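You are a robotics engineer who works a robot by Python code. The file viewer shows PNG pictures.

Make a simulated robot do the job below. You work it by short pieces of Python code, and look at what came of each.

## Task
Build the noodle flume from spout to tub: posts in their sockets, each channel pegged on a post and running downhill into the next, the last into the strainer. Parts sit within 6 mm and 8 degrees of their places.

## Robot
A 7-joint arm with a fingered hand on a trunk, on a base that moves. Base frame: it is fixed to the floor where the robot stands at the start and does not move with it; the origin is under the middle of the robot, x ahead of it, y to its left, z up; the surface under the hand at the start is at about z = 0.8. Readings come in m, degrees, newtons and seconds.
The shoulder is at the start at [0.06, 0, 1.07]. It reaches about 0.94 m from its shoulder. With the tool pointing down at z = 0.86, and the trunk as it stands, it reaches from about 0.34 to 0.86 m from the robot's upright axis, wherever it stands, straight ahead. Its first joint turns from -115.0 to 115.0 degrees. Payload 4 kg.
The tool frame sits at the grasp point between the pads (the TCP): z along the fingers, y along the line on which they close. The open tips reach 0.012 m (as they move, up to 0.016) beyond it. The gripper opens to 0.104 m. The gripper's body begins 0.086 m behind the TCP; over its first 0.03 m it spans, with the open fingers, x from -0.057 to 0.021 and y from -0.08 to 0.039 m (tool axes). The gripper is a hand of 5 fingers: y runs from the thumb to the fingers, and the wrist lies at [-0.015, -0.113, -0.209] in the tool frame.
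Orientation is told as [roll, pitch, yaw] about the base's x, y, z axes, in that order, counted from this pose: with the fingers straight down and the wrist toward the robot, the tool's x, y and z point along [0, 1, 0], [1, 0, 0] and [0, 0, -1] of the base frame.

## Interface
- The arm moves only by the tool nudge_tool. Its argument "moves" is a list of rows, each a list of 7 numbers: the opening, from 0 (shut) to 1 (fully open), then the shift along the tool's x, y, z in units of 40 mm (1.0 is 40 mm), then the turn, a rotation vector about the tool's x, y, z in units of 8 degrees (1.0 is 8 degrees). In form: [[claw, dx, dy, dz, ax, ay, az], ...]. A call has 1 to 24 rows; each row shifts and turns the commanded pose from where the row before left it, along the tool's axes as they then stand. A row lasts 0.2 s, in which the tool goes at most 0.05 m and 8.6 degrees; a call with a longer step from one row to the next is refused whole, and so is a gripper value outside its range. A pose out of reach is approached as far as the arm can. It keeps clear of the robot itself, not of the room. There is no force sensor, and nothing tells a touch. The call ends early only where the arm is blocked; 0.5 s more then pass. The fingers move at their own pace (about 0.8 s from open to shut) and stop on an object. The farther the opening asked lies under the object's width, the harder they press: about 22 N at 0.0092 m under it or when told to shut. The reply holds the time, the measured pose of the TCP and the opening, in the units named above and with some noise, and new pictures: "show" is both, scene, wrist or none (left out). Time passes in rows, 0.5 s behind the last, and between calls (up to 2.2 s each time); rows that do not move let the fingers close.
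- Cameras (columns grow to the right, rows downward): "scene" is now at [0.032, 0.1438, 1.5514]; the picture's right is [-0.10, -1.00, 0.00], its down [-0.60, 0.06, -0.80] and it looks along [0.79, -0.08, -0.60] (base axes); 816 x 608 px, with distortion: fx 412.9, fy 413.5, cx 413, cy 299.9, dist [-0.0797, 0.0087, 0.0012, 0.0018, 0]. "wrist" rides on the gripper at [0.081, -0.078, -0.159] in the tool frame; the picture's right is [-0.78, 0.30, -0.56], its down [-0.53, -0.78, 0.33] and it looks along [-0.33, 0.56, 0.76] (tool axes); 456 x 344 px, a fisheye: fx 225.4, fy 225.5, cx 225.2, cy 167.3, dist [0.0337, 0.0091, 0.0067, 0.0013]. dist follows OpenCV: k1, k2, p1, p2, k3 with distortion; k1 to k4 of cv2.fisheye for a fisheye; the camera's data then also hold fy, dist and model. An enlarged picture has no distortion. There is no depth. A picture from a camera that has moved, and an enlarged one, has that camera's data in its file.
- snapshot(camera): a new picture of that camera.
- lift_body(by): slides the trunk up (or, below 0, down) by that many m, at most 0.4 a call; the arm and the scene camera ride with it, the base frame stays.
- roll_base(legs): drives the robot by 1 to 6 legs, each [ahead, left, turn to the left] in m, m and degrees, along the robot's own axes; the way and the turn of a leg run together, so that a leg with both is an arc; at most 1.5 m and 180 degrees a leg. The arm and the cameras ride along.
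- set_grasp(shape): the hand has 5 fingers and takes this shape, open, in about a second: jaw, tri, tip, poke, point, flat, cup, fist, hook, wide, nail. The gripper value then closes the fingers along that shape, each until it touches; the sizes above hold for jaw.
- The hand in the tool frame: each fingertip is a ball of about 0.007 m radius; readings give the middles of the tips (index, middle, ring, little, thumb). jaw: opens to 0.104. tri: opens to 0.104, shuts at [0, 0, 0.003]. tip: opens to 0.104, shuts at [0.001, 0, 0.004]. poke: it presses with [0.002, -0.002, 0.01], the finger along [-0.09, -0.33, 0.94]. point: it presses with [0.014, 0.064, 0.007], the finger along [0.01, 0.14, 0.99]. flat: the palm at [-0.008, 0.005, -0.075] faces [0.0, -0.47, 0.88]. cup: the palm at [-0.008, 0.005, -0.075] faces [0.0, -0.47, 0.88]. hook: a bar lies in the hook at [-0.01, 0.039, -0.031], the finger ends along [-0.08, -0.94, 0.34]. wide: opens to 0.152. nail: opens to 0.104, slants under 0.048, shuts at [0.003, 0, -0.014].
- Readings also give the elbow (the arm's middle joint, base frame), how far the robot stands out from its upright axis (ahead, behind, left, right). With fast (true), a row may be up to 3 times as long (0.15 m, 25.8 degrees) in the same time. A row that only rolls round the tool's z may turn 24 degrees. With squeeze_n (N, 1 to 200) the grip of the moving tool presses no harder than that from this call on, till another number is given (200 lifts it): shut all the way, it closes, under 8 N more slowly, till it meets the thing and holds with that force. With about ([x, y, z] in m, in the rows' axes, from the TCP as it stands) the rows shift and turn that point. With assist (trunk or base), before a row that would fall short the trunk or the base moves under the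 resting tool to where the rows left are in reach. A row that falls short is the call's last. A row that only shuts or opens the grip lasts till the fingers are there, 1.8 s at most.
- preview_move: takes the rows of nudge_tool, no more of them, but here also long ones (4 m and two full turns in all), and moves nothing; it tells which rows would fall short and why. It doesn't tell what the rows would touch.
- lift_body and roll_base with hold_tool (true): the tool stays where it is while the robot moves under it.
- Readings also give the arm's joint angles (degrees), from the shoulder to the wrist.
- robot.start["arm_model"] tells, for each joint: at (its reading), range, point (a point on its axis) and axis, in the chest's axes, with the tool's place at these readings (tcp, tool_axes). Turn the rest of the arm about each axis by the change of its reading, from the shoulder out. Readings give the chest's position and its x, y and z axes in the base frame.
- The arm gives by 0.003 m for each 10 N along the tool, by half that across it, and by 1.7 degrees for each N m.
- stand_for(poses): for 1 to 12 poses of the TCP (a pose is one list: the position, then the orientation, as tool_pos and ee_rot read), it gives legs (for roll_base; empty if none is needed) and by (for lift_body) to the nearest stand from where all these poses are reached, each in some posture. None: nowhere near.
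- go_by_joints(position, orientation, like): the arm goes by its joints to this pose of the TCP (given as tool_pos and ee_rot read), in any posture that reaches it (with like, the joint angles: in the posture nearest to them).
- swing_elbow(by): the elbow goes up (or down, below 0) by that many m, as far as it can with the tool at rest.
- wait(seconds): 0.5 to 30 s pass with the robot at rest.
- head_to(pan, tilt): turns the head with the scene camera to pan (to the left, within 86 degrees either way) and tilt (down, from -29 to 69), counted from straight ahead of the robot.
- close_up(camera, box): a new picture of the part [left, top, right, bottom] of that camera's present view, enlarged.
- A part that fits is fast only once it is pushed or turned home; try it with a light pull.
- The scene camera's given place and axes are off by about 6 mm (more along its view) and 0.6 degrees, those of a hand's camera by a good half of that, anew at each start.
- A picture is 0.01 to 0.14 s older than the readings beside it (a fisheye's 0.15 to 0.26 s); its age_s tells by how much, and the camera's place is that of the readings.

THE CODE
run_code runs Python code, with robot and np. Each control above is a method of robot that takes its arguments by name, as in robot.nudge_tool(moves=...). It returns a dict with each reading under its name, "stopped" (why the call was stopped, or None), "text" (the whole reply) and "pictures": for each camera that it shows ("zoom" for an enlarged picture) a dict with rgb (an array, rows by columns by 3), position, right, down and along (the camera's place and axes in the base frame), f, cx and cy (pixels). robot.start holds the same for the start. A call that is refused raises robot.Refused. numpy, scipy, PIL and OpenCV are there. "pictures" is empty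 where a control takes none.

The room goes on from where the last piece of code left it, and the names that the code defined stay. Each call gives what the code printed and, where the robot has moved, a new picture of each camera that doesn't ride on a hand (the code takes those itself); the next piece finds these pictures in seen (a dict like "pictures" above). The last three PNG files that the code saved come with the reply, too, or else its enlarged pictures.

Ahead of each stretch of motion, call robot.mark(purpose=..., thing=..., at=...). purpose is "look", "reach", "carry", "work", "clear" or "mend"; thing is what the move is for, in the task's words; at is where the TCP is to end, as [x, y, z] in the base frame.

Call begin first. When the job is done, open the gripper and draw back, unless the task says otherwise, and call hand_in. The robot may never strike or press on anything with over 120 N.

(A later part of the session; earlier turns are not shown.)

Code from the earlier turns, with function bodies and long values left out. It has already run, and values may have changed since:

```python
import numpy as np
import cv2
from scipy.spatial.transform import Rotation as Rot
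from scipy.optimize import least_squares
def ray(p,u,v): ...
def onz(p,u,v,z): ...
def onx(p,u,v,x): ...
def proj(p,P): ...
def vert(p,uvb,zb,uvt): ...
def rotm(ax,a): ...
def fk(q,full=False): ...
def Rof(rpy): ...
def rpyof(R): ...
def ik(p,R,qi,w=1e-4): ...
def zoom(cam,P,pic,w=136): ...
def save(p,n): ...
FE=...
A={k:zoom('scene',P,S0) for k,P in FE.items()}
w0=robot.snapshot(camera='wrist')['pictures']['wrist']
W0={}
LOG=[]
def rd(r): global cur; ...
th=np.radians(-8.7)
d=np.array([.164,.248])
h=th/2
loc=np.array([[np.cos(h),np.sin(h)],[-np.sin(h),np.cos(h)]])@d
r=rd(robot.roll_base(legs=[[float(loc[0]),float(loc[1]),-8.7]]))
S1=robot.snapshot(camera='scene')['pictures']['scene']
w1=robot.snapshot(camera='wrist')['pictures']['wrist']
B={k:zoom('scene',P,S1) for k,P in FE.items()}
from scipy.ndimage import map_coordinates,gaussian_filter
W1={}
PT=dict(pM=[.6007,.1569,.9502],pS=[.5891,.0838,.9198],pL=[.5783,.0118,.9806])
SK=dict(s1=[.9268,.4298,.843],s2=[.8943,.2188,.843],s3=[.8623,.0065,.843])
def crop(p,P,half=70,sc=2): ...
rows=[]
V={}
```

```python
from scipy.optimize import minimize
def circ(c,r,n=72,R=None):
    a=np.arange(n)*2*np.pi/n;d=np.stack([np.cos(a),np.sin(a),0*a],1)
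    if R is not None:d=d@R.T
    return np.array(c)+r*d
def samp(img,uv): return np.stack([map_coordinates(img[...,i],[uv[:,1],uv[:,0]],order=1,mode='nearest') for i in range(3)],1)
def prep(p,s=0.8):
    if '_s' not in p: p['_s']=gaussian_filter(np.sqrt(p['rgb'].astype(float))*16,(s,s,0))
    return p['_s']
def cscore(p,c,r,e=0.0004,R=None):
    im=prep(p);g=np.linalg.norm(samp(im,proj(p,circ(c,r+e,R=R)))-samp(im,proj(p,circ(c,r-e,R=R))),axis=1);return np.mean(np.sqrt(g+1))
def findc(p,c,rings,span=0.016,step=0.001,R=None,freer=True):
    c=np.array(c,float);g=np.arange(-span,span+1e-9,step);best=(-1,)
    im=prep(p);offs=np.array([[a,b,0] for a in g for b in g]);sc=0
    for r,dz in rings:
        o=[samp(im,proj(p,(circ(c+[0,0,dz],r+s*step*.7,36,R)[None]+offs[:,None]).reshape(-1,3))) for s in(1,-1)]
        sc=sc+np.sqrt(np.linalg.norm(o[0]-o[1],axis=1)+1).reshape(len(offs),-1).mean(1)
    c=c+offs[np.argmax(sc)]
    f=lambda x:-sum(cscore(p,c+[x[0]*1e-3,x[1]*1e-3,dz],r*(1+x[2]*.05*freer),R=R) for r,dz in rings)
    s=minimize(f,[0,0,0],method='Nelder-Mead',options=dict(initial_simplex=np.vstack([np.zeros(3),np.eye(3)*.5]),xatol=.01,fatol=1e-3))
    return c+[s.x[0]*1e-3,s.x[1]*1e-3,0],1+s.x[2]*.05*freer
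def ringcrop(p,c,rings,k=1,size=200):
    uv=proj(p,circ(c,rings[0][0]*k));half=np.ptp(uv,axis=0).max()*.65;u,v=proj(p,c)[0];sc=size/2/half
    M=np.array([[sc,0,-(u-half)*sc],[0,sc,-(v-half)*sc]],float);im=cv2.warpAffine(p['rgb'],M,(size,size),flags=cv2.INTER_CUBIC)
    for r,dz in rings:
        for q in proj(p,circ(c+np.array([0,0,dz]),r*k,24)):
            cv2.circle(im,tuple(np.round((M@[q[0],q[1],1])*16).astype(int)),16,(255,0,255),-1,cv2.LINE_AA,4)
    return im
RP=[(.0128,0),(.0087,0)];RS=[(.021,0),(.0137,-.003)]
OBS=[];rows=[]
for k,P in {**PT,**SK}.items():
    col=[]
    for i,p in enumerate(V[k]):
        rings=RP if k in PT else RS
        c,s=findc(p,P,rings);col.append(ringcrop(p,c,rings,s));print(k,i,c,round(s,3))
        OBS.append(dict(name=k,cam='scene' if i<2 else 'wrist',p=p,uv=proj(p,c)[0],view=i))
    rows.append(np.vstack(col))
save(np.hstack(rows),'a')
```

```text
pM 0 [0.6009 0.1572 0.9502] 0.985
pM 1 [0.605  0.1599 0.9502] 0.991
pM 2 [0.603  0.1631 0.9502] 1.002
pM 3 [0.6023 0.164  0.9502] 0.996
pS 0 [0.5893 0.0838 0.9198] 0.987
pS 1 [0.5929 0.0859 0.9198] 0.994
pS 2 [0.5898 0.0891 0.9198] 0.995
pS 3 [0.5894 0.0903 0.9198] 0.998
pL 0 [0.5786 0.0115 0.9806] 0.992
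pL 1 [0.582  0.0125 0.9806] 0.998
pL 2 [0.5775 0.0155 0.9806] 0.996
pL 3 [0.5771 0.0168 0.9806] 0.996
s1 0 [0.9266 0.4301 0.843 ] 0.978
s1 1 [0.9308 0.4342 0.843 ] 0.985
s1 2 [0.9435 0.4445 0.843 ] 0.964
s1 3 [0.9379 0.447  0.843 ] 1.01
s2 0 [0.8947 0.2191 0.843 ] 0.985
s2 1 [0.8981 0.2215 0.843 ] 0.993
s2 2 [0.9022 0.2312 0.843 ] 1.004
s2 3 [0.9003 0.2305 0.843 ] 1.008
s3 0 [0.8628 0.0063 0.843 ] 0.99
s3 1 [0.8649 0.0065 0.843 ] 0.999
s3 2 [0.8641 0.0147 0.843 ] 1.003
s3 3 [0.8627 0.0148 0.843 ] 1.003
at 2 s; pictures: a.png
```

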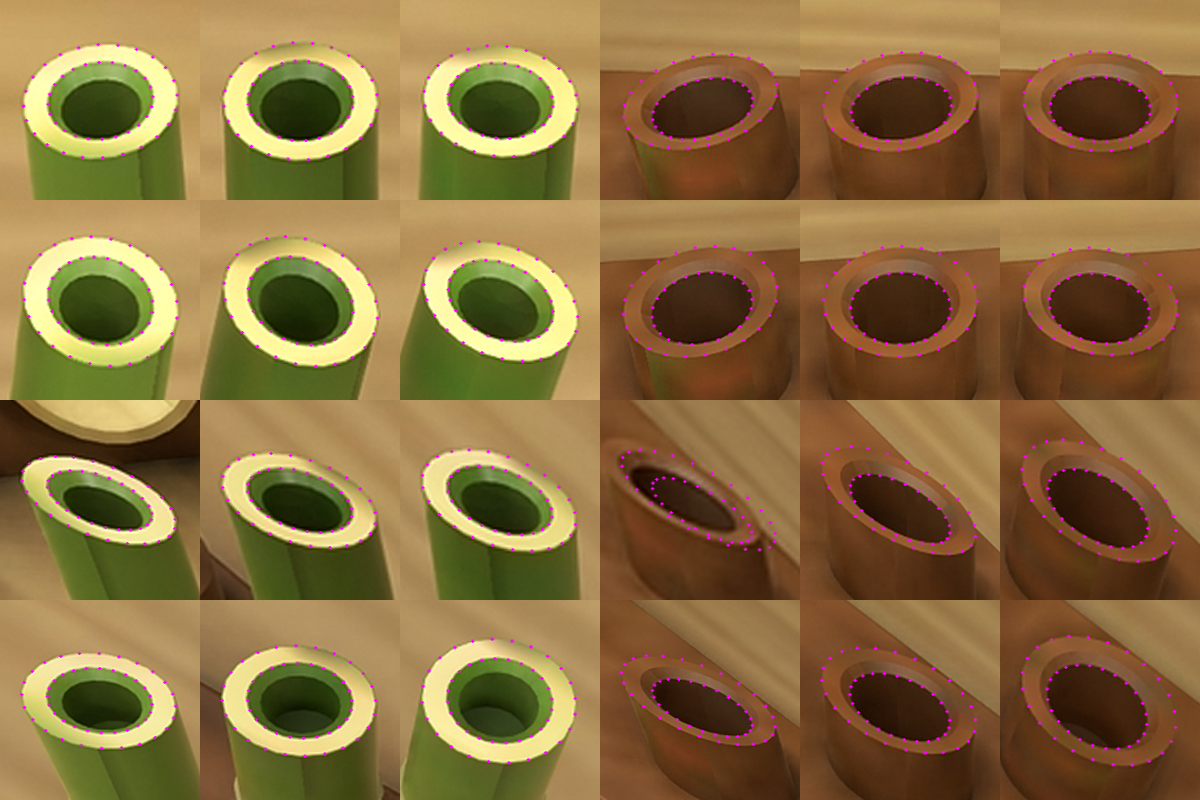

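```python
def cam_axes(p): 
    M=np.array([p['right'],p['down'],p['along']]).T;u,s,vt=np.linalg.svd(M);return u@vt
def corr(p,e,e2=None):
    M=cam_axes(p);q=dict(p);pos=np.array(p['position'])+M@e[:3];M=M@Rot.from_rotvec(e[3:6]).as_matrix()
    if e2 is not None: pos=pos+e2[:3];M=Rot.from_rotvec(e2[3:]).as_matrix()@M
    q['position']=pos;q['right'],q['down'],q['along']=M.T;return q
# socket shape: joint fit over the good views
so=[o for o in OBS if o['name'] in SK and not(o['name']=='s1' and o['view']==2)]
def sockscore(p,c,sh,k=1):
    ro,ri,rb,dz=sh
    im=prep(p);e=.0004;tot=0
    for r,z,wt in((ro,0,1),(ri,0,.7),(rb,dz,1)):
        g=np.sqrt(np.linalg.norm(samp(im,proj(p,circ(c+[0,0,z],r*k+e)))-samp(im,proj(p,circ(c+[0,0,z],r*k-e))),axis=1)+1)
        if z!=0:
            d=(circ([0,0,0],1))[:,:2]@((c-p['position'])[:2]/np.linalg.norm((c-p['position'])[:2]));g=g[d>-.3]
        tot+=wt*g.mean()
    return tot
def findsock(p,c,sh):
    best=None
    for d in ([0,0],[1,1],[-1,-1],[1,-1],[-1,1]):
        s=minimize(lambda x:-sockscore(p,c+[x[0]*1e-3,x[1]*1e-3,0],sh,1+.05*x[2]),[*d,0],method='Nelder-Mead',options=dict(initial_simplex=np.array([*d,0])+np.vstack([np.zeros(3),np.eye(3)*.5]),xatol=.02,fatol=1e-2))
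        if best is None or s.fun<best.fun:best=s
    return c+[best.x[0]*1e-3,best.x[1]*1e-3,0],1+.05*best.x[2]
sh=np.array([.0208,.0166,.0136,-.004])
for it in range(2):
    cs=[findsock(o['p'],onz(o['p'],*o['uv'],.843),sh) for o in so]
    s=minimize(lambda x:-sum(sockscore(o['p'],c,x*1e-3,k) for o,(c,k) in zip(so,cs)),sh*1e3,method='Nelder-Mead',options=dict(xatol=.02,fatol=1e-2));sh=s.x*1e-3;print(sh)
RS=[(sh[0],0),(sh[1],0),(sh[2],sh[3])]
for o,(c,k) in zip(so,cs): o['uv']=proj(o['p'],c)[0]
OBS=[o for o in OBS if not(o['name']=='s1' and o['view']==2)]
ims=[ringcrop(o['p'],c,RS,k) for o,(c,k) in zip(so,cs)];ims.append(ims[0]*0)
save(np.vstack([np.hstack(ims[:6]),np.hstack(ims[6:])]),'a')
PTS={k:np.array(v) for k,v in {**PT,**SK}.items()}
def BA(verbose=True,extra=None):
    global ERR,PTS,VE
    names=sorted({o['name'] for o in OBS});views=sorted({o['view'] for o in OBS},key=str)
    n=len(names)
    def un(x): return dict(scene=x[:6],wrist=x[6:12]),{k:x[12+3*i:15+3*i] for i,k in enumerate(names)},{v:x[12+3*n+6*i:18+3*n+6*i] for i,v in enumerate(views)}
    def res(x):
        E,P,VV=un(x);r=[]
        for o in OBS:
            q=corr(o['p'],E[o['cam']],VV[o['view']]);oo,d=ray(q,*o['uv']);v=P[o['name']]-oo
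            r.append(np.cross(d,v)/o.get('sig',.0003))
        r.append(E['scene']/np.array([.004,.004,.006,.007,.007,.007]));r.append(E['wrist']/np.array([.0022,.0022,.0035,.004,.004,.004]))
        for v in views:r.append(VV[v]/np.array([.0004]*3+[.0008]*3))
        r.append(np.array([(P['s1'][2]-P['s2'][2])/.0002,(P['s3'][2]-P['s2'][2])/.0002]));r.append((P['s1']+P['s3']-2*P['s2'])/.0005)
        if extra: r.append(extra(E,P))
        return np.concatenate(r)
    x0=np.r_[np.zeros(12),np.concatenate([PTS[k] for k in names]),np.zeros(6*len(views))]
    s=least_squares(res,x0,x_scale=1e-3,loss='soft_l1',f_scale=2)
    ERR,P,VE=un(s.x);PTS.update(P)
    sd=np.sqrt(np.diag(np.linalg.inv(s.jac.T@s.jac)));SE,SP,_=un(sd)
    if verbose:
        print('cost',s.cost,'n',len(OBS));[print(k,ERR[k][:3]*1e3,np.degrees(ERR[k][3:]),'sd',SE[k][:3]*1e3) for k in ERR]
        for k in names:print(k,P[k],SP[k]*1e3)
        rr=np.linalg.norm(s.fun[:3*len(OBS)].reshape(-1,3),axis=1);print('worst',[(OBS[i]['name'],OBS[i]['view'],round(rr[i],1)) for i in np.argsort(-rr)[:4]])
BA()
```

```text
[ 0.021   0.0162  0.0134 -0.0035]
[ 0.0207  0.016   0.0134 -0.0033]
cost 5.5628681855632305 n 23
scene [ 3.0864  0.9257 -8.6603] [ 0.0817 -0.5321  0.6973] sd [2.6807 2.5935 3.9675]
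wrist [-0.8337 -1.736   1.459 ] [-0.0503  0.1143 -0.1811] sd [1.9734 2.0851 3.1347]
pL [0.5798 0.0166 0.9772] [2.5917 2.2392 3.0059]
pM [0.605  0.1646 0.946 ] [2.7148 2.4817 3.0812]
pS [0.5923 0.0906 0.9152] [2.7043 2.379  3.1129]
s1 [0.9361 0.4439 0.843 ] [3.3455 3.5277 3.8868]
s2 [0.8997 0.229  0.843 ] [3.0309 2.8786 3.884 ]
s3 [0.8633 0.014  0.843 ] [2.852  2.443  3.8794]
worst [('s3', 1, np.float64(0.5)), ('s2', 0, np.float64(0.5)), ('s3', 2, np.float64(0.4)), ('s2', 1, np.float64(0.4))]
at 2 s; pictures: a.png
```

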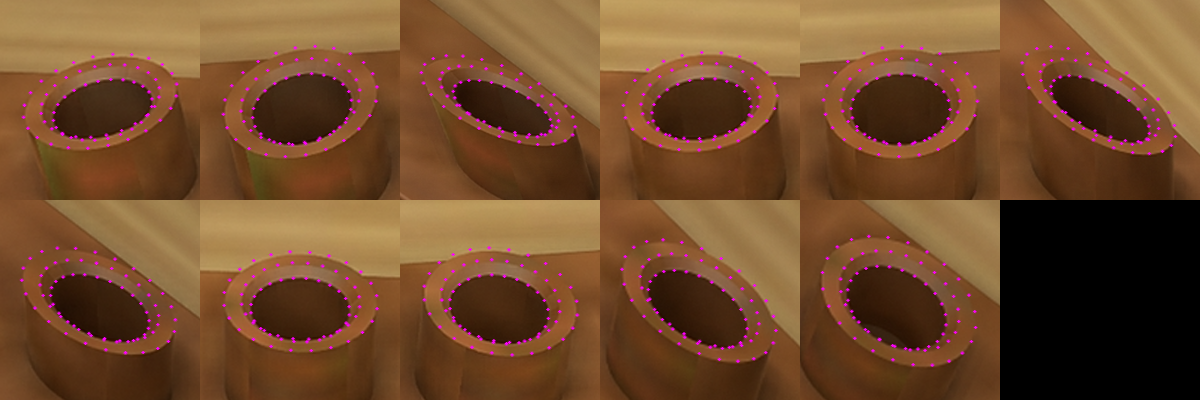

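```python
for sh in [np.array([.0200,.0160,.0135,-.002]),np.array([.0200,.0160,.0135,-.0025])]:
  for it in range(2):
    cs=[findsock(o['p'],onz(o['p'],*o['uv'],.843),sh) for o in so]
    s=minimize(lambda x:-sum(sockscore(o['p'],c,x*1e-3,k) for o,(c,k) in zip(so,cs)),sh*1e3,method='Nelder-Mead',options=dict(xatol=.02,fatol=1e-2,initial_simplex=sh*1e3+np.vstack([np.zeros(4),np.eye(4)*.2])));sh=s.x*1e-3;print(sh*1e3,s.fun,np.mean([k for c,k in cs]))
RS=[(sh[0],0),(sh[1],0),(sh[2],sh[3])];SH=sh
for o,(c,k) in zip(so,cs): o['uv']=proj(o['p'],c)[0]
ims=[ringcrop(o['p'],c,RS,k) for o,(c,k) in zip(so,cs)];ims.append(ims[0]*0)
save(np.vstack([np.hstack(ims[:6]),np.hstack(ims[6:])]),'a')
BA()
```

```text
[20.3788 15.6663 13.4037 -2.1662] -167.61558644911764 1.0183413069309022
[20.4538 15.7351 13.3995 -2.3311] -171.7666675443088 1.0180808490981386
[20.3264 15.6501 13.321  -2.4072] -172.29250565417925 1.024719221187768
[20.3516 15.6725 13.3173 -2.4715] -173.01239292226865 1.0241823145575641
cost 5.474921176864601 n 23
scene [ 3.1388  0.9105 -8.6232] [ 0.0803 -0.5332  0.706 ] sd [2.6821 2.5908 3.9632]
wrist [-0.8336 -1.7107  1.4421] [-0.0558  0.1165 -0.1743] sd [1.974  2.0808 3.1324]
pL [0.5798 0.0166 0.9772] [2.5878 2.2399 3.0051]
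pM [0.605  0.1646 0.946 ] [2.7105 2.4825 3.0804]
pS [0.5923 0.0906 0.9151] [2.7003 2.3797 3.1122]
s1 [0.9362 0.4438 0.8422] [3.3432 3.5288 3.8896]
s2 [0.8997 0.2289 0.8422] [3.0293 2.8796 3.8868]
s3 [0.8632 0.014  0.8422] [2.8512 2.444  3.8822]
worst [('s3', 1, np.float64(0.4)), ('s2', 0, np.float64(0.4)), ('pS', 3, np.float64(0.4)), ('s3', 0, np.float64(0.4))]
at 2 s; pictures: a.png
```

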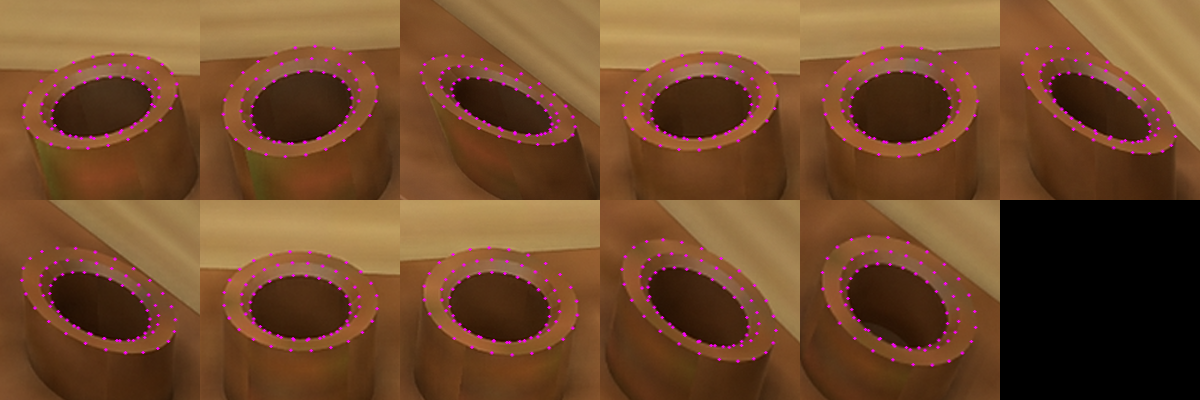

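```python
def C(p,cam): return corr(p,ERR[cam])
def pose(r=None):
    r=r or cur;return np.array(r['tool_pos']),Rof(r['ee_rot'])
def tips(r=None):
    r=r or cur;p,R=pose(r);return p+np.array(r['fingertips'])@R.T
def draw(p,cam,balls=(),pts=(),lines=(),sc=1,rad=.007):
    q=C(p,cam);im=cv2.resize(p['rgb'],None,fx=sc,fy=sc,interpolation=cv2.INTER_CUBIC) if sc!=1 else p['rgb'].copy()
    f=lambda P:np.clip(np.round(((proj(q,P)+.5)*sc-.5)*16),-1e6,1e6).astype(np.int32)
    for b in balls:
        d=b-q['position'];d/=np.linalg.norm(d);a=np.cross(d,[0,0,1]);a/=np.linalg.norm(a);Rb=np.array([a,np.cross(d,a),d]).T
        cv2.polylines(im,[f(circ(b,rad,36,Rb))],True,(255,0,255),1,cv2.LINE_AA,4)
    for P in pts:
        for u in f(P):cv2.circle(im,tuple(int(a) for a in u),20,(255,0,0),-1,cv2.LINE_AA,4)
    for L in lines: cv2.polylines(im,[f(L)],False,(0,80,255),1,cv2.LINE_AA,4)
    return im
tp=tips()
zf=zoom('wrist',tp[1],w1,70);zt=zoom('wrist',tp[4],w1,70)
save(np.hstack([draw(zf,'wrist',tp),draw(zt,'wrist',tp)]),'a')
zs=zoom('scene',(tp[1]+tp[4])/2,S1,150);save(draw(zs,'scene',tp),'b')
```

```text
at 2 s; pictures: a.png, b.png
```

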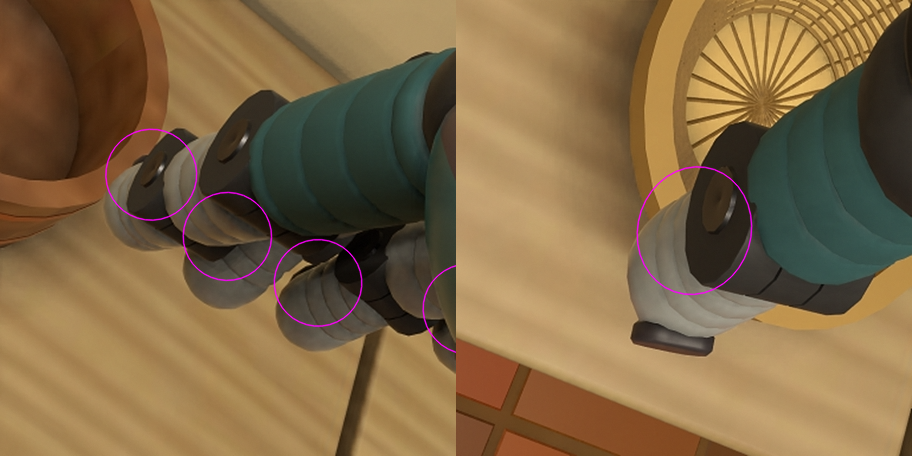

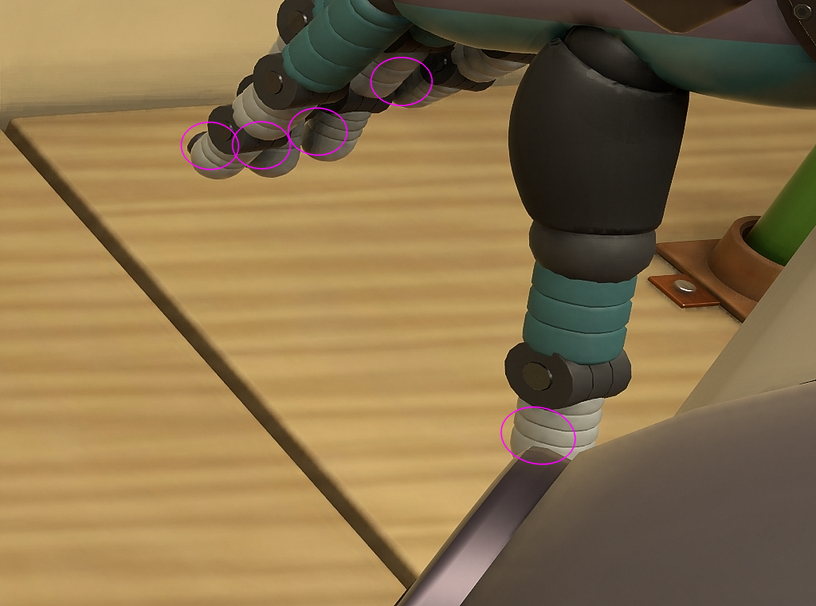

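```python
from scipy.spatial.transform import Slerp
YAW=-9.6
def rounded(P,rad):
    P=[np.array(p,float) for p in P];out=[P[0]];key=[0]
    for i in range(1,len(P)-1):
        a,b=P[i-1]-P[i],P[i+1]-P[i];la,lb=np.linalg.norm(a),np.linalg.norm(b)
        rr=rad[i-1] if hasattr(rad,'__len__') else rad
        ra=min(rr,la*(.9 if i==1 else .5));rb=min(rr,lb*(.9 if i==len(P)-2 else .5))
        A_,B_=P[i]+a/la*ra,P[i]+b/lb*rb
        for j,t in enumerate(np.linspace(0,1,21)):
            out.append((1-t)**2*A_+2*t*(1-t)*P[i]+t*t*B_)
            if j==10:key.append(len(out)-1)
    out.append(P[-1]);key.append(len(out)-1);return np.array(out),key
def plan(wps,start=None,step=.04,astep=7.5,rad=.05,v0=.35,v1=.25,acc=.3):
    # wps: list of (pos,R,opening); returns poses sampled along a rounded path with eased speed
    p0,Rs,g0=start or (*pose(),GRIP)
    P,key=rounded([p0]+[w[0] for w in wps],rad)
    s=np.r_[0,np.cumsum(np.linalg.norm(np.diff(P,axis=0),axis=1)+1e-9)];sk=s[key]
    sl=Slerp(sk,Rot.from_matrix([Rs]+[w[1] for w in wps]));ss=np.linspace(0,s[-1],600)
    PP=np.stack([np.interp(ss,s,P[:,i]) for i in range(3)],1);RR=sl(ss)
    c=np.r_[0,np.cumsum(np.maximum(np.linalg.norm(np.diff(PP,axis=0),axis=1)/step,np.degrees((RR[:-1].inv()*RR[1:]).magnitude())/astep)+1e-9)]
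    for n in range(1,200):
        k=np.arange(n);v=np.minimum(1,np.minimum(v0+acc*k,v1+acc*k[::-1]))
        if v.sum()>=c[-1]:break
    cs=np.cumsum(v)/v.sum()*c[-1];si=np.minimum(np.interp(cs,c,ss),sk[-1])
    G=np.interp(si,sk,[g0]+[w[2] for w in wps])
    return [(np.array([np.interp(x,s,P[:,i]) for i in range(3)]),sl(x).as_matrix(),g) for x,g in zip(si,G)],(p0,Rs)
def torows(seq,st):
    p,R=st;rows=[]
    for q,Q,g in seq:
        rows.append([float(np.clip(g,0,1)),*(R.T@(q-p)/.04).tolist(),*(np.degrees(Rot.from_matrix(R.T@Q).as_rotvec())/8).tolist()]);p,R=q,Q
    return rows
def run(rows,**kw):
    global GRIP
    n=int(np.ceil(len(rows)/24));k=int(np.ceil(len(rows)/n))
    for i in range(0,len(rows),k):
        r=rd(robot.nudge_tool(moves=rows[i:i+k],**kw));GRIP=rows[min(i+k,len(rows))-1][0]
        if r['stopped']:print(r['text']);break
    return r
def go(wps,extra=(),kw={},**k):
    seq,st=plan(wps,**k);rows=torows(seq,st)+list(extra);r=run(rows,**kw)
    p,R=pose();print('rows',len(rows),'err mm',(p-wps[-1][0])*1e3,'deg',np.degrees(Rot.from_matrix(R@wps[-1][1].T).as_rotvec()));return r
def prev(wps,**k):
    seq,st=plan(wps,**k);rows=torows(seq,st);print(len(rows),robot.preview_move(moves=rows[:24])['text'])
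def snap():
    global sp,wp
    sp=robot.snapshot(camera='scene')['pictures']['scene'];wp=robot.snapshot(camera='wrist')['pictures']['wrist']
GRIP=1.0
RD=Rof([0,0,YAW])
GOFF=np.array([-.0025,0,0])   # post axis in tool frame
tgt=PTS['pL']-RD@GOFF
robot.mark(purpose='reach',thing='tall post',at=(tgt+[0,0,-.028]).tolist())
W=[(tgt+[0,0,.09],RD,.6),(tgt+[0,0,.035],RD,.55)]
prev(W)
go(W);snap()
za=zoom('wrist',PTS['pL'],wp,110)
save(np.hstack([draw(za,'wrist',tips(),[PTS['pL']]),cv2.resize(wp['rgb'],(604,456))]),'a')
```

```text
9 every row is in reach
fingertips at the last pose, as now bent (base frame): [[0.637, 0.015, 1.01], [0.635, -0.002, 1.009], [0.632, -0.019, 1.013], [0.628, -0.034, 1.032], [0.521, 0.028, 1.011]]
t 4.7 pos [0.5782, 0.0198, 1.0126] rot [0.0, -0.1, -9.6] w 0.0561 q [34.9, 5.7, 2.4, 118.3, 39.8, 29.3, -62.3] stop None
rows 9 err mm [-1.9815  0.7687  0.4436] deg [-0.0167 -0.0986 -0.    ]
at 5 s; pictures: scene, a.png
```

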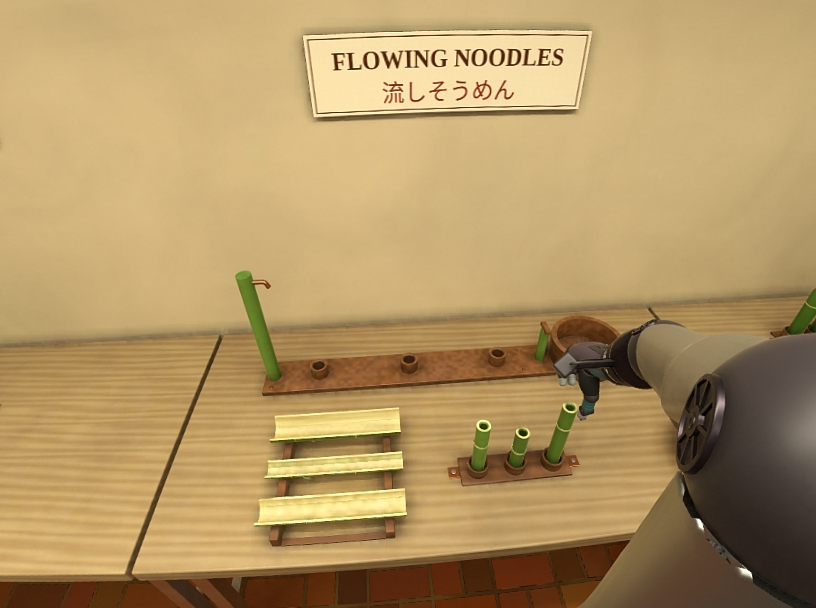

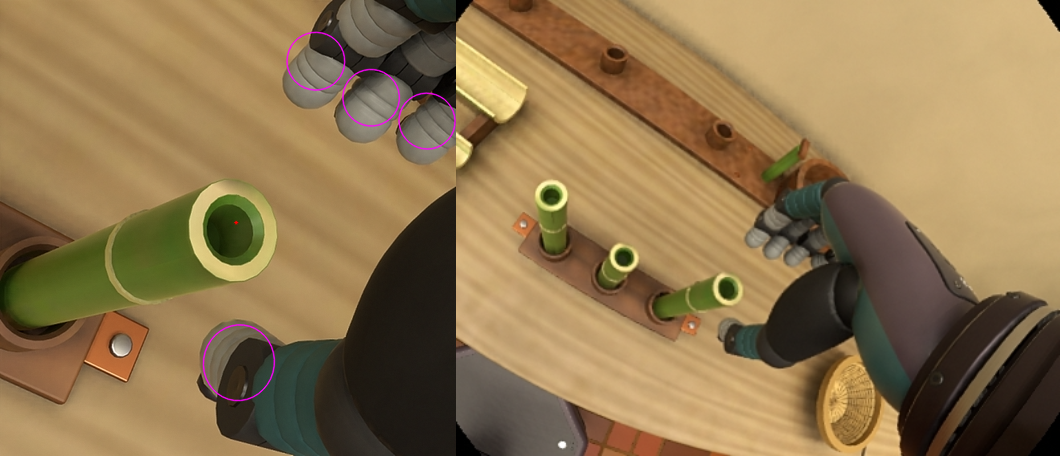

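```python
NV=[10]
def addobs(cam,pic,names,view=None,w=None,span=.005):
    if view is None: NV[0]+=1;view=NV[0]
    ims=[]
    for k in names:
        q=C(pic,cam);dist=np.linalg.norm(PTS[k]-q['position'])
        ww=w or max(pic['rgb'].shape[1]/6,pic['f']*.07/dist)
        z=zoom(cam,PTS[k],pic,ww);qz=C(z,cam)
        if k[0]=='s':
            c,s=findc(qz,PTS[k],RS,span=span,step=.0007);c,s=findsock(qz,c,SH);rings=RS
        else: c,s=findc(qz,PTS[k],RP,span=span,step=.0007);rings=RP
        print(k,(c-PTS[k])*1e3,round(s,3));ims.append(ringcrop(qz,c,rings,s))
        z['rgb']=None;OBS.append(dict(name=k,cam=cam,p=z,uv=proj(qz,c)[0],view=view))
    return np.hstack(ims)
save(addobs('wrist',wp,['pL','pS','pM','s2','s3']),'a');BA()
for i in range(3):
    x=robot.snapshot(camera='wrist');print(x.get('tool_pos'),x.get('ee_rot'),x['pictures']['wrist']['position'],x['pictures']['wrist']['along'])
print(x['text'])
```

```text
pL [-1.9115  0.0361  0.    ] 0.996
pS [-1.9463 -0.7417  0.    ] 0.998
pM [-2.0559 -1.2328  0.    ] 0.994
s2 [-4.3739 -2.3063  0.    ] 1.02
s3 [-3.9645 -0.556   0.    ] 1.021
cost 10.287092495042861 n 28
scene [ 3.0699  1.0631 -7.9725] [-0.1028 -0.4858  0.6151] sd [2.541  2.4935 3.5833]
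wrist [-0.9668 -1.5828  0.7907] [-0.2084  0.0753 -0.3292] sd [1.9757 2.0409 2.9961]
pL [0.5778 0.0163 0.976 ] [2.3739 2.0963 2.7577]
pM [0.6027 0.1642 0.9447] [2.4122 2.2152 2.8031]
pS [0.59   0.0902 0.9139] [2.4174 2.1687 2.8043]
s1 [0.9327 0.443  0.8398] [2.7108 2.7142 3.2375]
s2 [0.8967 0.2283 0.8399] [2.5001 2.345  3.2309]
s3 [0.8607 0.0136 0.8399] [2.4418 2.1214 3.2259]
worst [('s3', 1, np.float64(0.8)), ('s2', 11, np.float64(0.8)), ('s3', 0, np.float64(0.7)), ('s2', 3, np.float64(0.6))]
None None [0.5147 0.1129 1.1711] [ 0.4904 -0.4234 -0.7618]
None None [0.5147 0.1129 1.1711] [ 0.4904 -0.4234 -0.7618]
None None [0.5147 0.1129 1.1711] [ 0.4904 -0.4234 -0.7618]
taken
at 5 s; pictures: a.png
```

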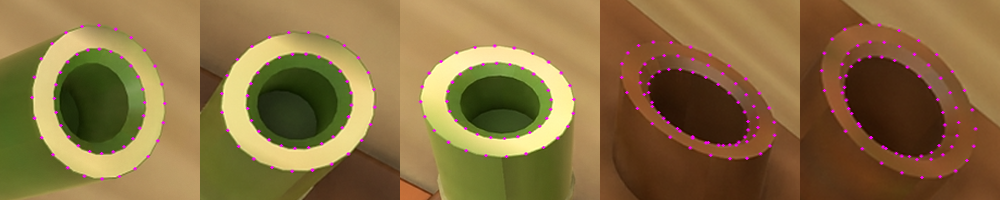

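```python
tgt=PTS['pL']-RD@GOFF+[0,0,-.028]
robot.mark(purpose='reach',thing='tall post',at=tgt.tolist())
go([(tgt,RD,.45)],step=.025,extra=[[.14,0,0,0,0,0,0]]);snap()
print(cur['fingertips'])
za=zoom('wrist',pose()[0]+[0,0,-.03],wp,150)
save(np.hstack([draw(za,'wrist',tips(),[PTS['pL']]),cv2.resize(wp['rgb'],(604,456))]),'a')
zs=zoom('scene',pose()[0]+[0,0,-.04],sp,150);save(draw(zs,'scene',tips(),[PTS['pL']]),'b')
```

```text
t 8.5 pos [0.5785, 0.0172, 0.9503] rot [0.0, 0.0, -9.6] w 0.0191 q [39.5, 13.7, 7.2, 122.2, 56.1, 20.7, -81.5] stop None
rows 6 err mm [ 0.3318 -1.526   2.3194] deg [0. 0. 0.]
[[0.0059, 0.0162, 0.0045], [-0.0103, 0.0158, 0.0034], [-0.0266, 0.0098, -0.0007], [-0.0425, 0.0118, -0.0113], [-0.0001, -0.0178, 0.003]]
at 8 s; pictures: scene, a.png, b.png
```

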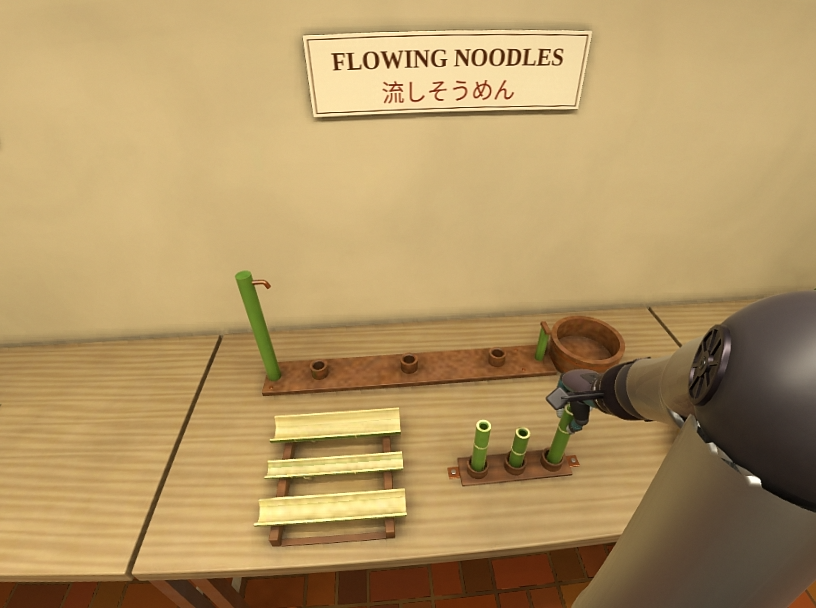

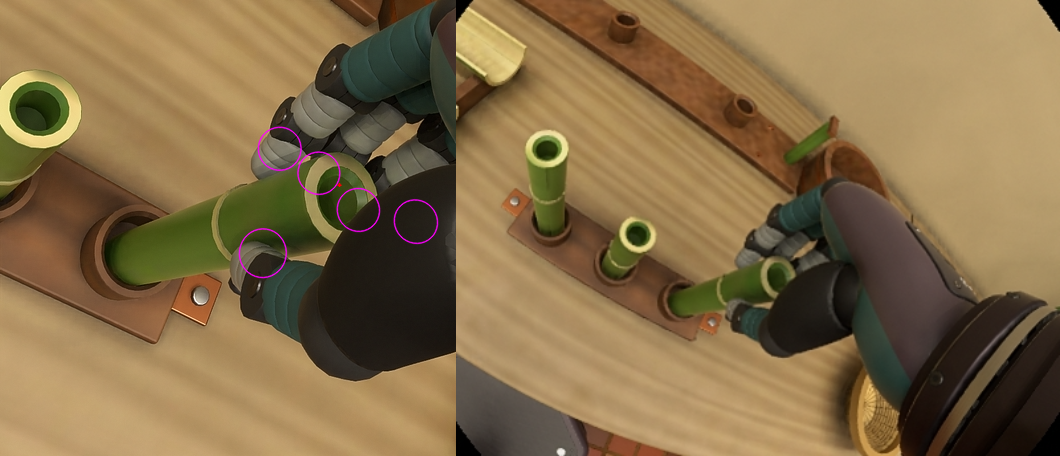

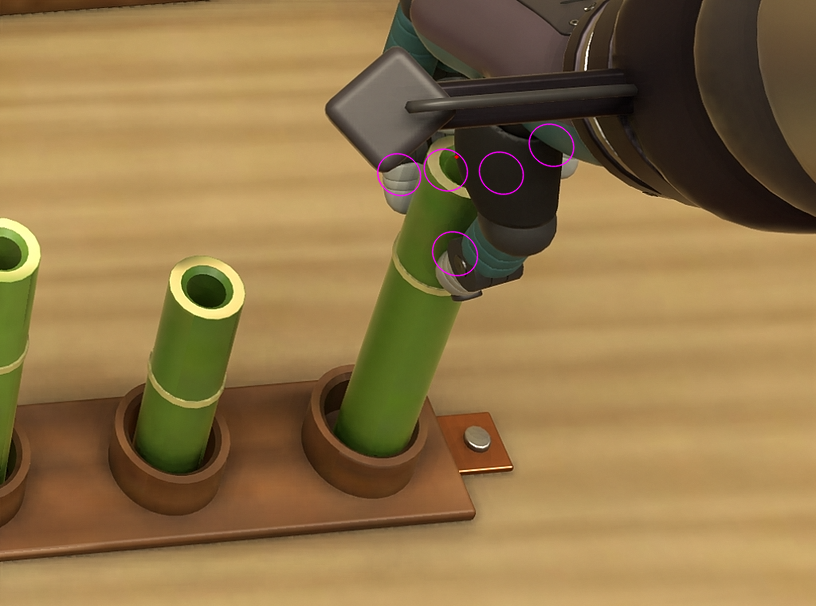

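```python
zs=zoom('scene',[.59,.09,.81],sp,136);B['holder']=zs
pg,Rg=pose();G=.14
tgt=np.r_[(PTS['s1']-RD@GOFF)[:2],1.008]
robot.mark(purpose='carry',thing='tall post',at=[*tgt[:2],.956])
W=[(pg+[0,0,.075],RD,G),(np.array([.72,.07,1.035]),RD,G),(tgt+[0,0,.025],RD,G),(tgt,RD,G)]
prev(W,rad=[.035,.08,.02])
go(W,rad=[.035,.08,.02]);snap()
za=zoom('wrist',pose()[0]+[0,0,-.06],wp,130)
zb=zoom('wrist',PTS['s1']+[0,0,.01],wp,76)
save(np.hstack([draw(za,'wrist',tips(),[PTS['s1']]),draw(zb,'wrist',[],[PTS['s1']])]),'a')
zs=zoom('scene',PTS['s1']+[0,0,.07],sp,136);save(draw(zs,'scene',tips(),[PTS['s1']]),'b')
```

```text
19 every row is in reach
fingertips at the last pose, as now bent (base frame): [[0.949, 0.449, 1.002], [0.947, 0.432, 1.002], [0.938, 0.417, 1.006], [0.938, 0.401, 1.018], [0.915, 0.449, 1.003]]
t 13.6 pos [0.9328, 0.4448, 1.0081] rot [0.0, 0.0, -9.6] w 0.0191 q [-33.7, 55.3, -15.1, 44.0, -6.5, 48.8, 32.4] stop None
rows 19 err mm [-0.2683 -0.645   0.1   ] deg [0. 0. 0.]
at 14 s; pictures: scene, a.png, b.png
```

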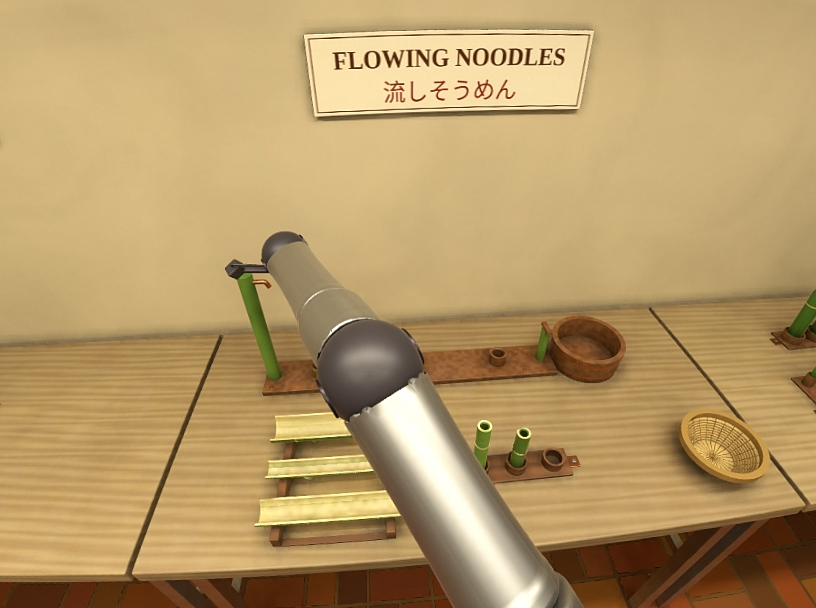

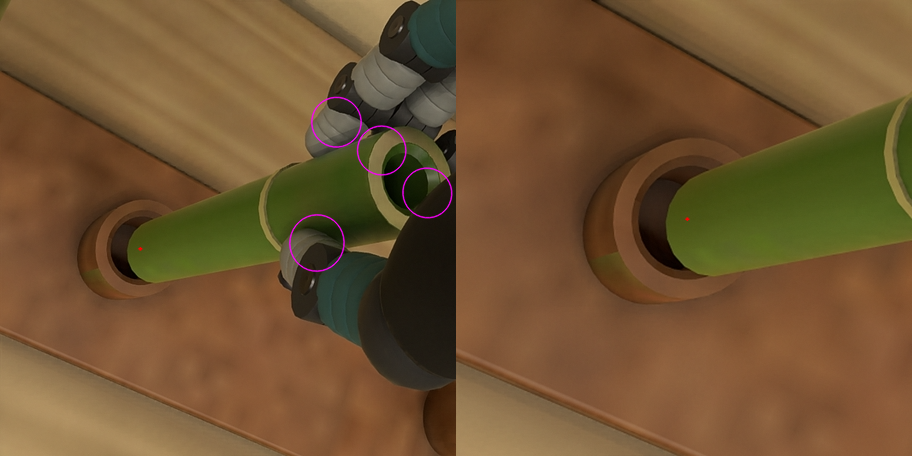

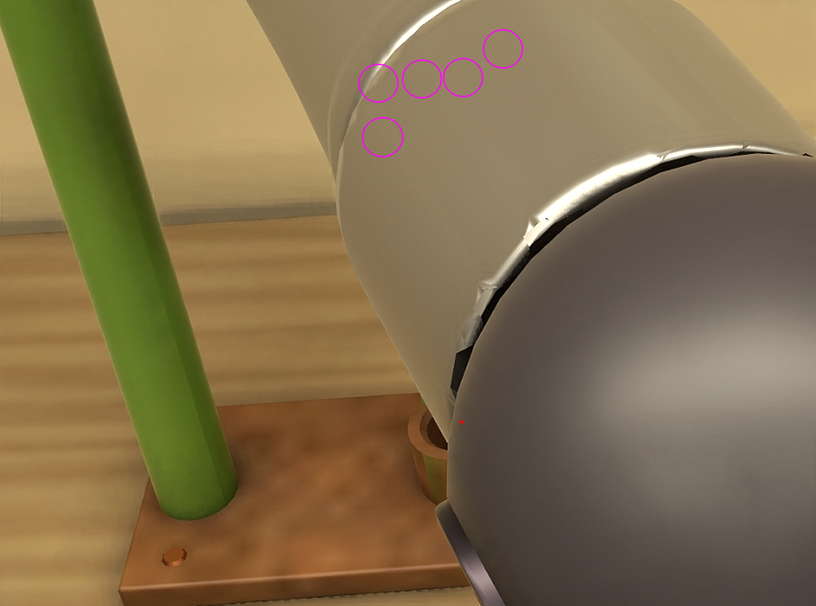

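```python
def tri(obs):
    Aa=np.zeros((3,3));b=np.zeros(3);rs=[]
    for p,cam,uv in obs:
        o,d=ray(C(p,cam),*uv);M=np.eye(3)-np.outer(d,d);Aa+=M;b+=M@o;rs.append((o,M))
    X=np.linalg.solve(Aa,b);return X,np.round([np.linalg.norm(M@(X-o))*1e3 for o,M in rs],1)
print('holder corner top FL',tri([(A['posts'],'scene',(111,513)),(B['posts'],'scene',(86,513))]))
print('holder corner top FR',tri([(A['posts'],'scene',(709,541)),(B['posts'],'scene',(668,463))]))
print('holder corner top BL',tri([(A['posts'],'scene',(134,387)),(B['posts'],'scene',(62,371))]))
print('tab corner',tri([(A['posts'],'scene',(60,478)),(B['posts'],'scene',(20,480))]),tri([(A['posts'],'scene',(767,513)),(B['posts'],'scene',(707,420))]))
def frame(d):
    d=d/np.linalg.norm(d);a=np.cross([0,1,0],d);a/=np.linalg.norm(a);return np.array([a,np.cross(d,a),d]).T
def edge_search(q,P,Tn,rng,feat=None):
    uv=proj(q,P);t=proj(q,P+Tn*1e-4)-uv;t/=np.linalg.norm(t,axis=1)[:,None]+1e-12;n=np.stack([-t[:,1],t[:,0]],1)
    s=np.arange(-rng-1,rng+1.01,.5);im=prep(q)
    v=samp(im,(uv[:,None]+n[:,None]*s[None,:,None]).reshape(-1,2)).reshape(len(uv),len(s),3)
    if feat is not None: v=(v@np.array(feat))[...,None]
    g=np.linalg.norm(v[:,4:]-v[:,:-4],axis=2);s2=s[2:-2];i=np.clip(np.argmax(g*(1-.3*(s2/rng)**2),1),1,len(s2)-2);k=np.arange(len(uv))
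    a,b,c=g[k,i-1],g[k,i],g[k,i+1];off=s2[i]+.5*np.clip(.5*(a-c)/(a-2*b+c-1e-9),-1,1)
    H,W_=im.shape[:2];ok=(b>5)&(uv[:,0]>3)&(uv[:,1]>3)&(uv[:,0]<W_-4)&(uv[:,1]<H-4)
    return uv+n*off[:,None],n,ok
def edgefit(model,x0,sig,views,rngs=(14,8,4,3),ps=.7):
    # model(x,q)-> list of (P,T,feat)
    x=np.array(x0,float);x0=x.copy();sig=np.array(sig,float)
    for rng in rngs:
        E=[[edge_search(q,P,Tn,rng,f) for P,Tn,f in model(x,q)] for q in views]
        def res(y):
            r=[(y-x0)/sig]
            for q,Eq in zip(views,E):
                for (P,Tn,f),(e,n,ok) in zip(model(y,q),Eq): r.append((((proj(q,P)-e)*n).sum(1))[ok]/ps)
            return np.concatenate(r)
        s=least_squares(res,x,x_scale=np.minimum(sig,1),loss='cauchy',f_scale=max(1,rng/4));x=s.x
    sd=np.sqrt(np.diag(np.linalg.inv(s.jac.T@s.jac)));print('inliers',np.mean(abs(s.fun[len(x):])<1.5).round(2),'n',len(s.fun))
    return x,sd
def showfit(model,x,q,sc=1):
    im=cv2.resize(q['rgb'],None,fx=sc,fy=sc,interpolation=cv2.INTER_CUBIC) if sc!=1 else q['rgb'].copy()
    for P,Tn,f in model(x,q):
        for u in (proj(q,P)+.5)*sc-.5:
            if abs(u).max()<5000: cv2.circle(im,tuple(int(a) for a in np.round(u*16)),14,(255,0,255),-1,cv2.LINE_AA,4)
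    return im
def arc(c,r,F,a0,a1,n):
    a=np.linspace(a0,a1,n);return c+r*(np.outer(np.cos(a),F[:,0])+np.outer(np.sin(a),F[:,1])),np.outer(-np.sin(a),F[:,0])+np.outer(np.cos(a),F[:,1])
GR=(-1,1,0)
def postmodel(x,q):
    T=x[:3];Bt=x[3:6];r=x[6];F=frame(T-Bt);v=F.T@(q['position']-T);a=np.arctan2(v[1],v[0]);h=np.arccos(r/np.hypot(v[0],v[1]));out=[]
    for sgn in(1,-1):
        o=r*(np.cos(a+sgn*h)*F[:,0]+np.sin(a+sgn*h)*F[:,1]);t=np.linspace(.02,.62,25)[:,None];out.append((Bt+o+t*(T-Bt),np.tile(F[:,2],(25,1)),GR))
    out.append((*arc(Bt,r,F,a-1.3,a+1.3,25),GR))
    out.append((*arc(T,r,F,a-1.5,a+1.5,25),None));out.append((*arc(T,r*.68,F,a-1.7,a+1.7,25),None))
    return out
def sockmodel(x,q):
    c=x[:3];F=np.eye(3);v=q['position']-c;a=np.arctan2(v[1],v[0]);k=1.022
    return [(*arc(c,SH[0]*k,F,a-2.2,a+2.2,40),None),(*arc(c,SH[1]*k,F,a-2.0,a+2.0,30),None),(*arc(c+[0,0,SH[3]],SH[2]*k,F,a-1.9,a+1.9,40),None)]
qa,qb=C(za,'wrist'),C(zb,'wrist');p,R=pose()
T0=p+R@[-.0025,0,-.026];x,sd=edgefit(postmodel,np.r_[T0,T0-[0,0,.172],.0127],[.003,.003,.003,.005,.005,.001,.0002],[qa,qb]);print(x,sd*1e3)
xs,sds=edgefit(sockmodel,PTS['s1'],[.003,.003,.0003],[qb]);print(xs,sds*1e3)
print('top tool',R.T@(x[:3]-p),'bot tool',R.T@(x[3:6]-p),'bottom - socket',(x[3:6]-xs)*1e3)
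save(np.hstack([showfit(postmodel,x,qa),showfit(lambda y,q:postmodel(x,q)+sockmodel(xs,q),x,qb)]),'a')
```

```text
holder corner top FL (array([0.583 , 0.2023, 0.7961]), array([0., 0.]))
holder corner top FR (array([ 0.5451, -0.0146,  0.7989]), array([0.6, 0.6]))
holder corner top BL (array([0.6378, 0.1928, 0.7995]), array([0.1, 0.1]))
tab corner (array([0.6024, 0.2215, 0.7941]), array([0.1, 0.1])) (array([ 0.5573, -0.0392,  0.7963]), array([0.2, 0.2]))
inliers 0.99 n 196
[0.9289 0.4418 1.0343 0.9296 0.4422 0.8622 0.013 ] [0.4393 0.7118 1.0812 0.1955 0.3208 0.9917 0.0564]
inliers 0.95 n 104
[0.9327 0.4435 0.8452] [0.105  0.1497 0.6002]
top tool [-0.0036 -0.0034 -0.0262] bot tool [-0.0031 -0.0027  0.1459] bottom - socket [-3.1142 -1.2878 16.9792]
at 14 s; pictures: a.png
```

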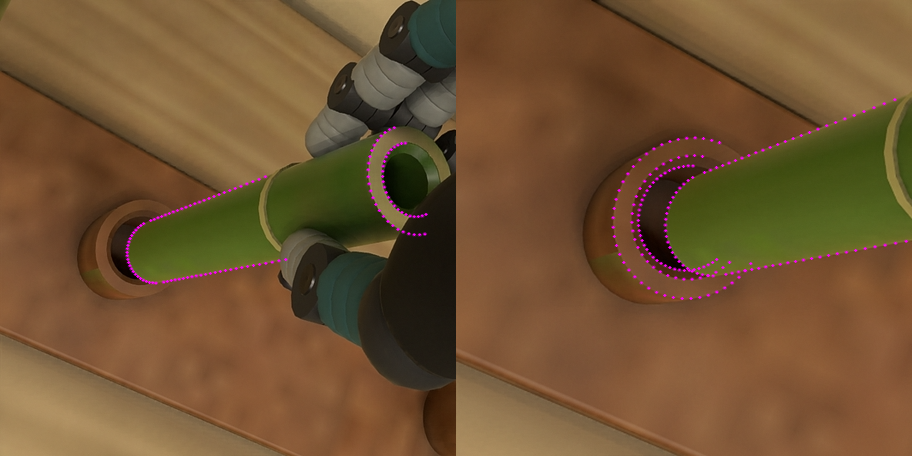

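```python
def cupmodel(x,q):
    c=x[:3];F=np.eye(3);v=q['position']-c;a=np.arctan2(v[1],v[0])
    return [(*arc(c,x[3],F,a-1.9,a+1.9,40),None),(*arc(c,x[4],F,a-1.9,a+1.9,30),None),(*arc(np.r_[c[:2],x[5]],x[3],F,a-1.3,a+1.3,30),None)]
vs=[C(A['posts'],'scene'),C(B['posts'],'scene'),C(W0['posts'],'wrist')]
ims=[]
for k in('pS','pL'):
    xc,sd=edgefit(cupmodel,np.r_[PTS[k][:2],.825,.0205,.0172,.802],[.003,.003,.01,.002,.002,.01],vs,rngs=(8,5,3,2));print(k,xc,sd*1e3)
ims=[cv2.resize(showfit(cupmodel,xc,q)[300:560,450:710],(456,456)) for q in vs[:2]]
def sock2(x,q):
    c=x[:3];F=np.eye(3);v=q['position']-c;a=np.arctan2(v[1],v[0])
    return [(*arc(c,x[3],F,a-3.1,a+3.1,50),None),(*arc(np.r_[c[:2],x[4]],x[3],F,a-1.3,a+1.3,30),None),(*arc(c,x[5],F,a-3.1,a+3.1,40),None),(*arc(c+[0,0,x[7]],x[6],F,a+1.5,a+4.78,30),None)]
for k in('s2','s3'):
    vs2=[C(V[k][0],'scene'),C(V[k][1],'scene'),C(V[k][2],'wrist'),C(V[k][3],'wrist')]
    xk,sd=edgefit(sock2,np.r_[PTS[k],.021,.81,.0162,.0137,-.0025],[.003,.003,.01,.002,.01,.001,.001,.001],vs2,rngs=(6,4,3,2));print(k,xk,sd*1e3)
ims.append(showfit(sock2,xk,vs2[2]));save(np.hstack(ims),'a')
x2,sd=edgefit(postmodel,np.r_[x[:6],.013],[.003,.003,.01,.005,.005,.01,.00001],[qa,qb],rngs=(4,3));print(x2,sd*1e3,np.linalg.norm(x2[:3]-x2[3:6]))
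```

```text
inliers 0.7 n 302
pS [0.5912 0.0894 0.8228 0.018  0.018  0.7952] [0.1037 0.0574 0.1809 0.0455 0.0497 0.2285]
inliers 0.71 n 300
pL [0.578  0.0158 0.8242 0.0179 0.0179 0.7968] [0.1277 0.1062 0.2308 0.0544 0.0647 0.261 ]
inliers 0.73 n 586
s2 [ 0.8976  0.2289  0.8397  0.021   0.8096  0.0161  0.0137 -0.0026] [0.0686 0.0362 0.0642 0.042  0.101  0.0481 0.0886 0.1237]
inliers 0.71 n 587
s3 [ 0.8612  0.0138  0.84    0.021   0.8098  0.0161  0.0137 -0.0026] [0.0741 0.0315 0.0733 0.0403 0.1059 0.0526 0.0854 0.1307]
inliers 0.99 n 196
[0.929  0.4415 1.0339 0.9298 0.4419 0.8613 0.013 ] [0.3053 0.4787 0.791  0.1767 0.2844 1.0015 0.01  ] 0.172567466609293
at 14 s; pictures: a.png
```

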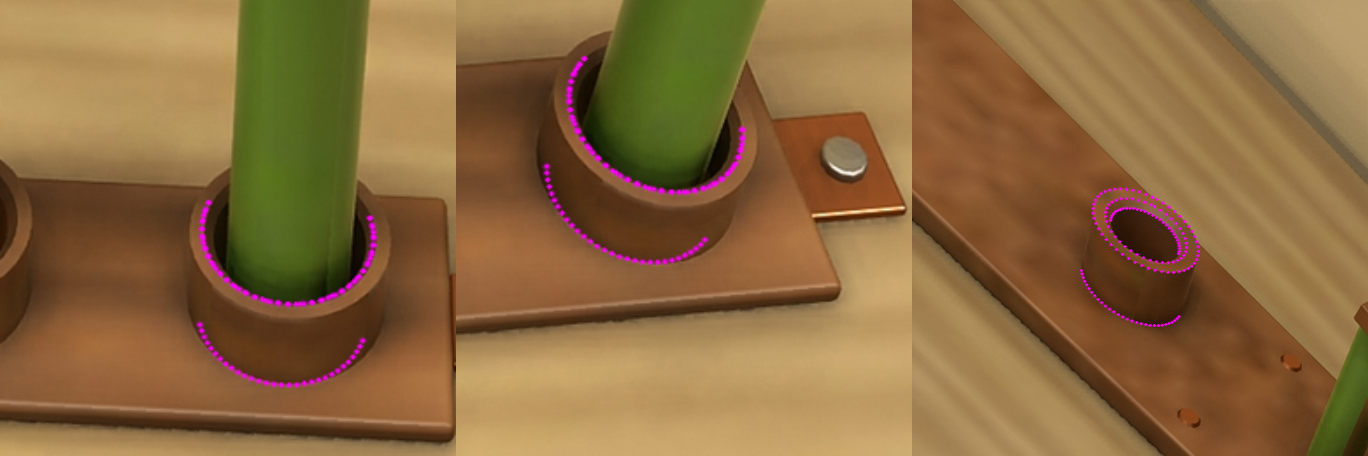

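```python
SH=np.array([.021,.0161,.0137,-.0026]);RS=[(SH[0],0),(SH[1],0),(SH[2],SH[3])]
def sockmodel(x,q):
    c=x[:3];F=np.eye(3);v=q['position']-c;a=np.arctan2(v[1],v[0])
    return [(*arc(c,SH[0],F,a-2.0,a+2.0,40),None),(*arc(c,SH[1],F,a-1.8,a+1.8,30),None),(*arc(c+[0,0,SH[3]],SH[2],F,a-1.6,a+1.6,40),None)]
xs,sds=edgefit(sockmodel,PTS['s1'],[.003,.003,.0001],[qb]);print(xs,sds*1e3)
d=xs-x2[3:6];print('delta',d*1e3)
p,R=pose()
W=[(p+[d[0],d[1],-.014],R,G),(p+[d[0],d[1],.810-x2[5]-.0005],R,G)]
go(W,step=.011,rad=.004,v0=.6,v1=.4);snap()
za=zoom('wrist',pose()[0]+[0,0,-.06],wp,130);zb=zoom('wrist',PTS['s1']+[0,0,.01],wp,76)
qa,qb=C(za,'wrist'),C(zb,'wrist')
def postmodel_in(x,q):
    out=postmodel(x,q);o=[]
    for P,Tn,f in out[:2]: m=P[:,2]>.848;o.append((P[m] if False else P[9:],Tn[9:],f))
    return o+out[3:]
p2,R2=pose()
x3,sd=edgefit(postmodel_in,np.r_[x2[:3]+p2-p,x2[3:6]+p2-p,.013],[.003,.003,.01,.003,.003,.0001,.00001],[qa,qb],rngs=(10,5,3));print(x3,sd*1e3,'top in tool',R2.T@(x3[:3]-p2))
save(np.hstack([showfit(postmodel_in,x3,qa),zb['rgb']]),'a')
```

```text
inliers 0.93 n 110
[0.9337 0.442  0.8399] [0.0415 0.0464 0.1329]
delta [  3.9151   0.1251 -21.4706]
t 15.6 pos [0.9373, 0.4455, 0.9567] rot [0.1, -0.2, -9.6] w 0.0193 q [-34.1, 58.8, -15.5, 46.6, -6.8, 42.9, 34.3] stop None
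rows 7 err mm [0.5849 0.5749 0.4489] deg [ 0.0652 -0.2139  0.0002]
inliers 0.95 n 112
[0.9323 0.4407 0.9836 0.9331 0.4419 0.8099 0.013 ] [0.3772 0.5784 0.9745 0.3156 0.5084 0.1    0.01  ] top in tool [-0.0056 -0.0041 -0.0269]
at 16 s; pictures: scene, a.png
```

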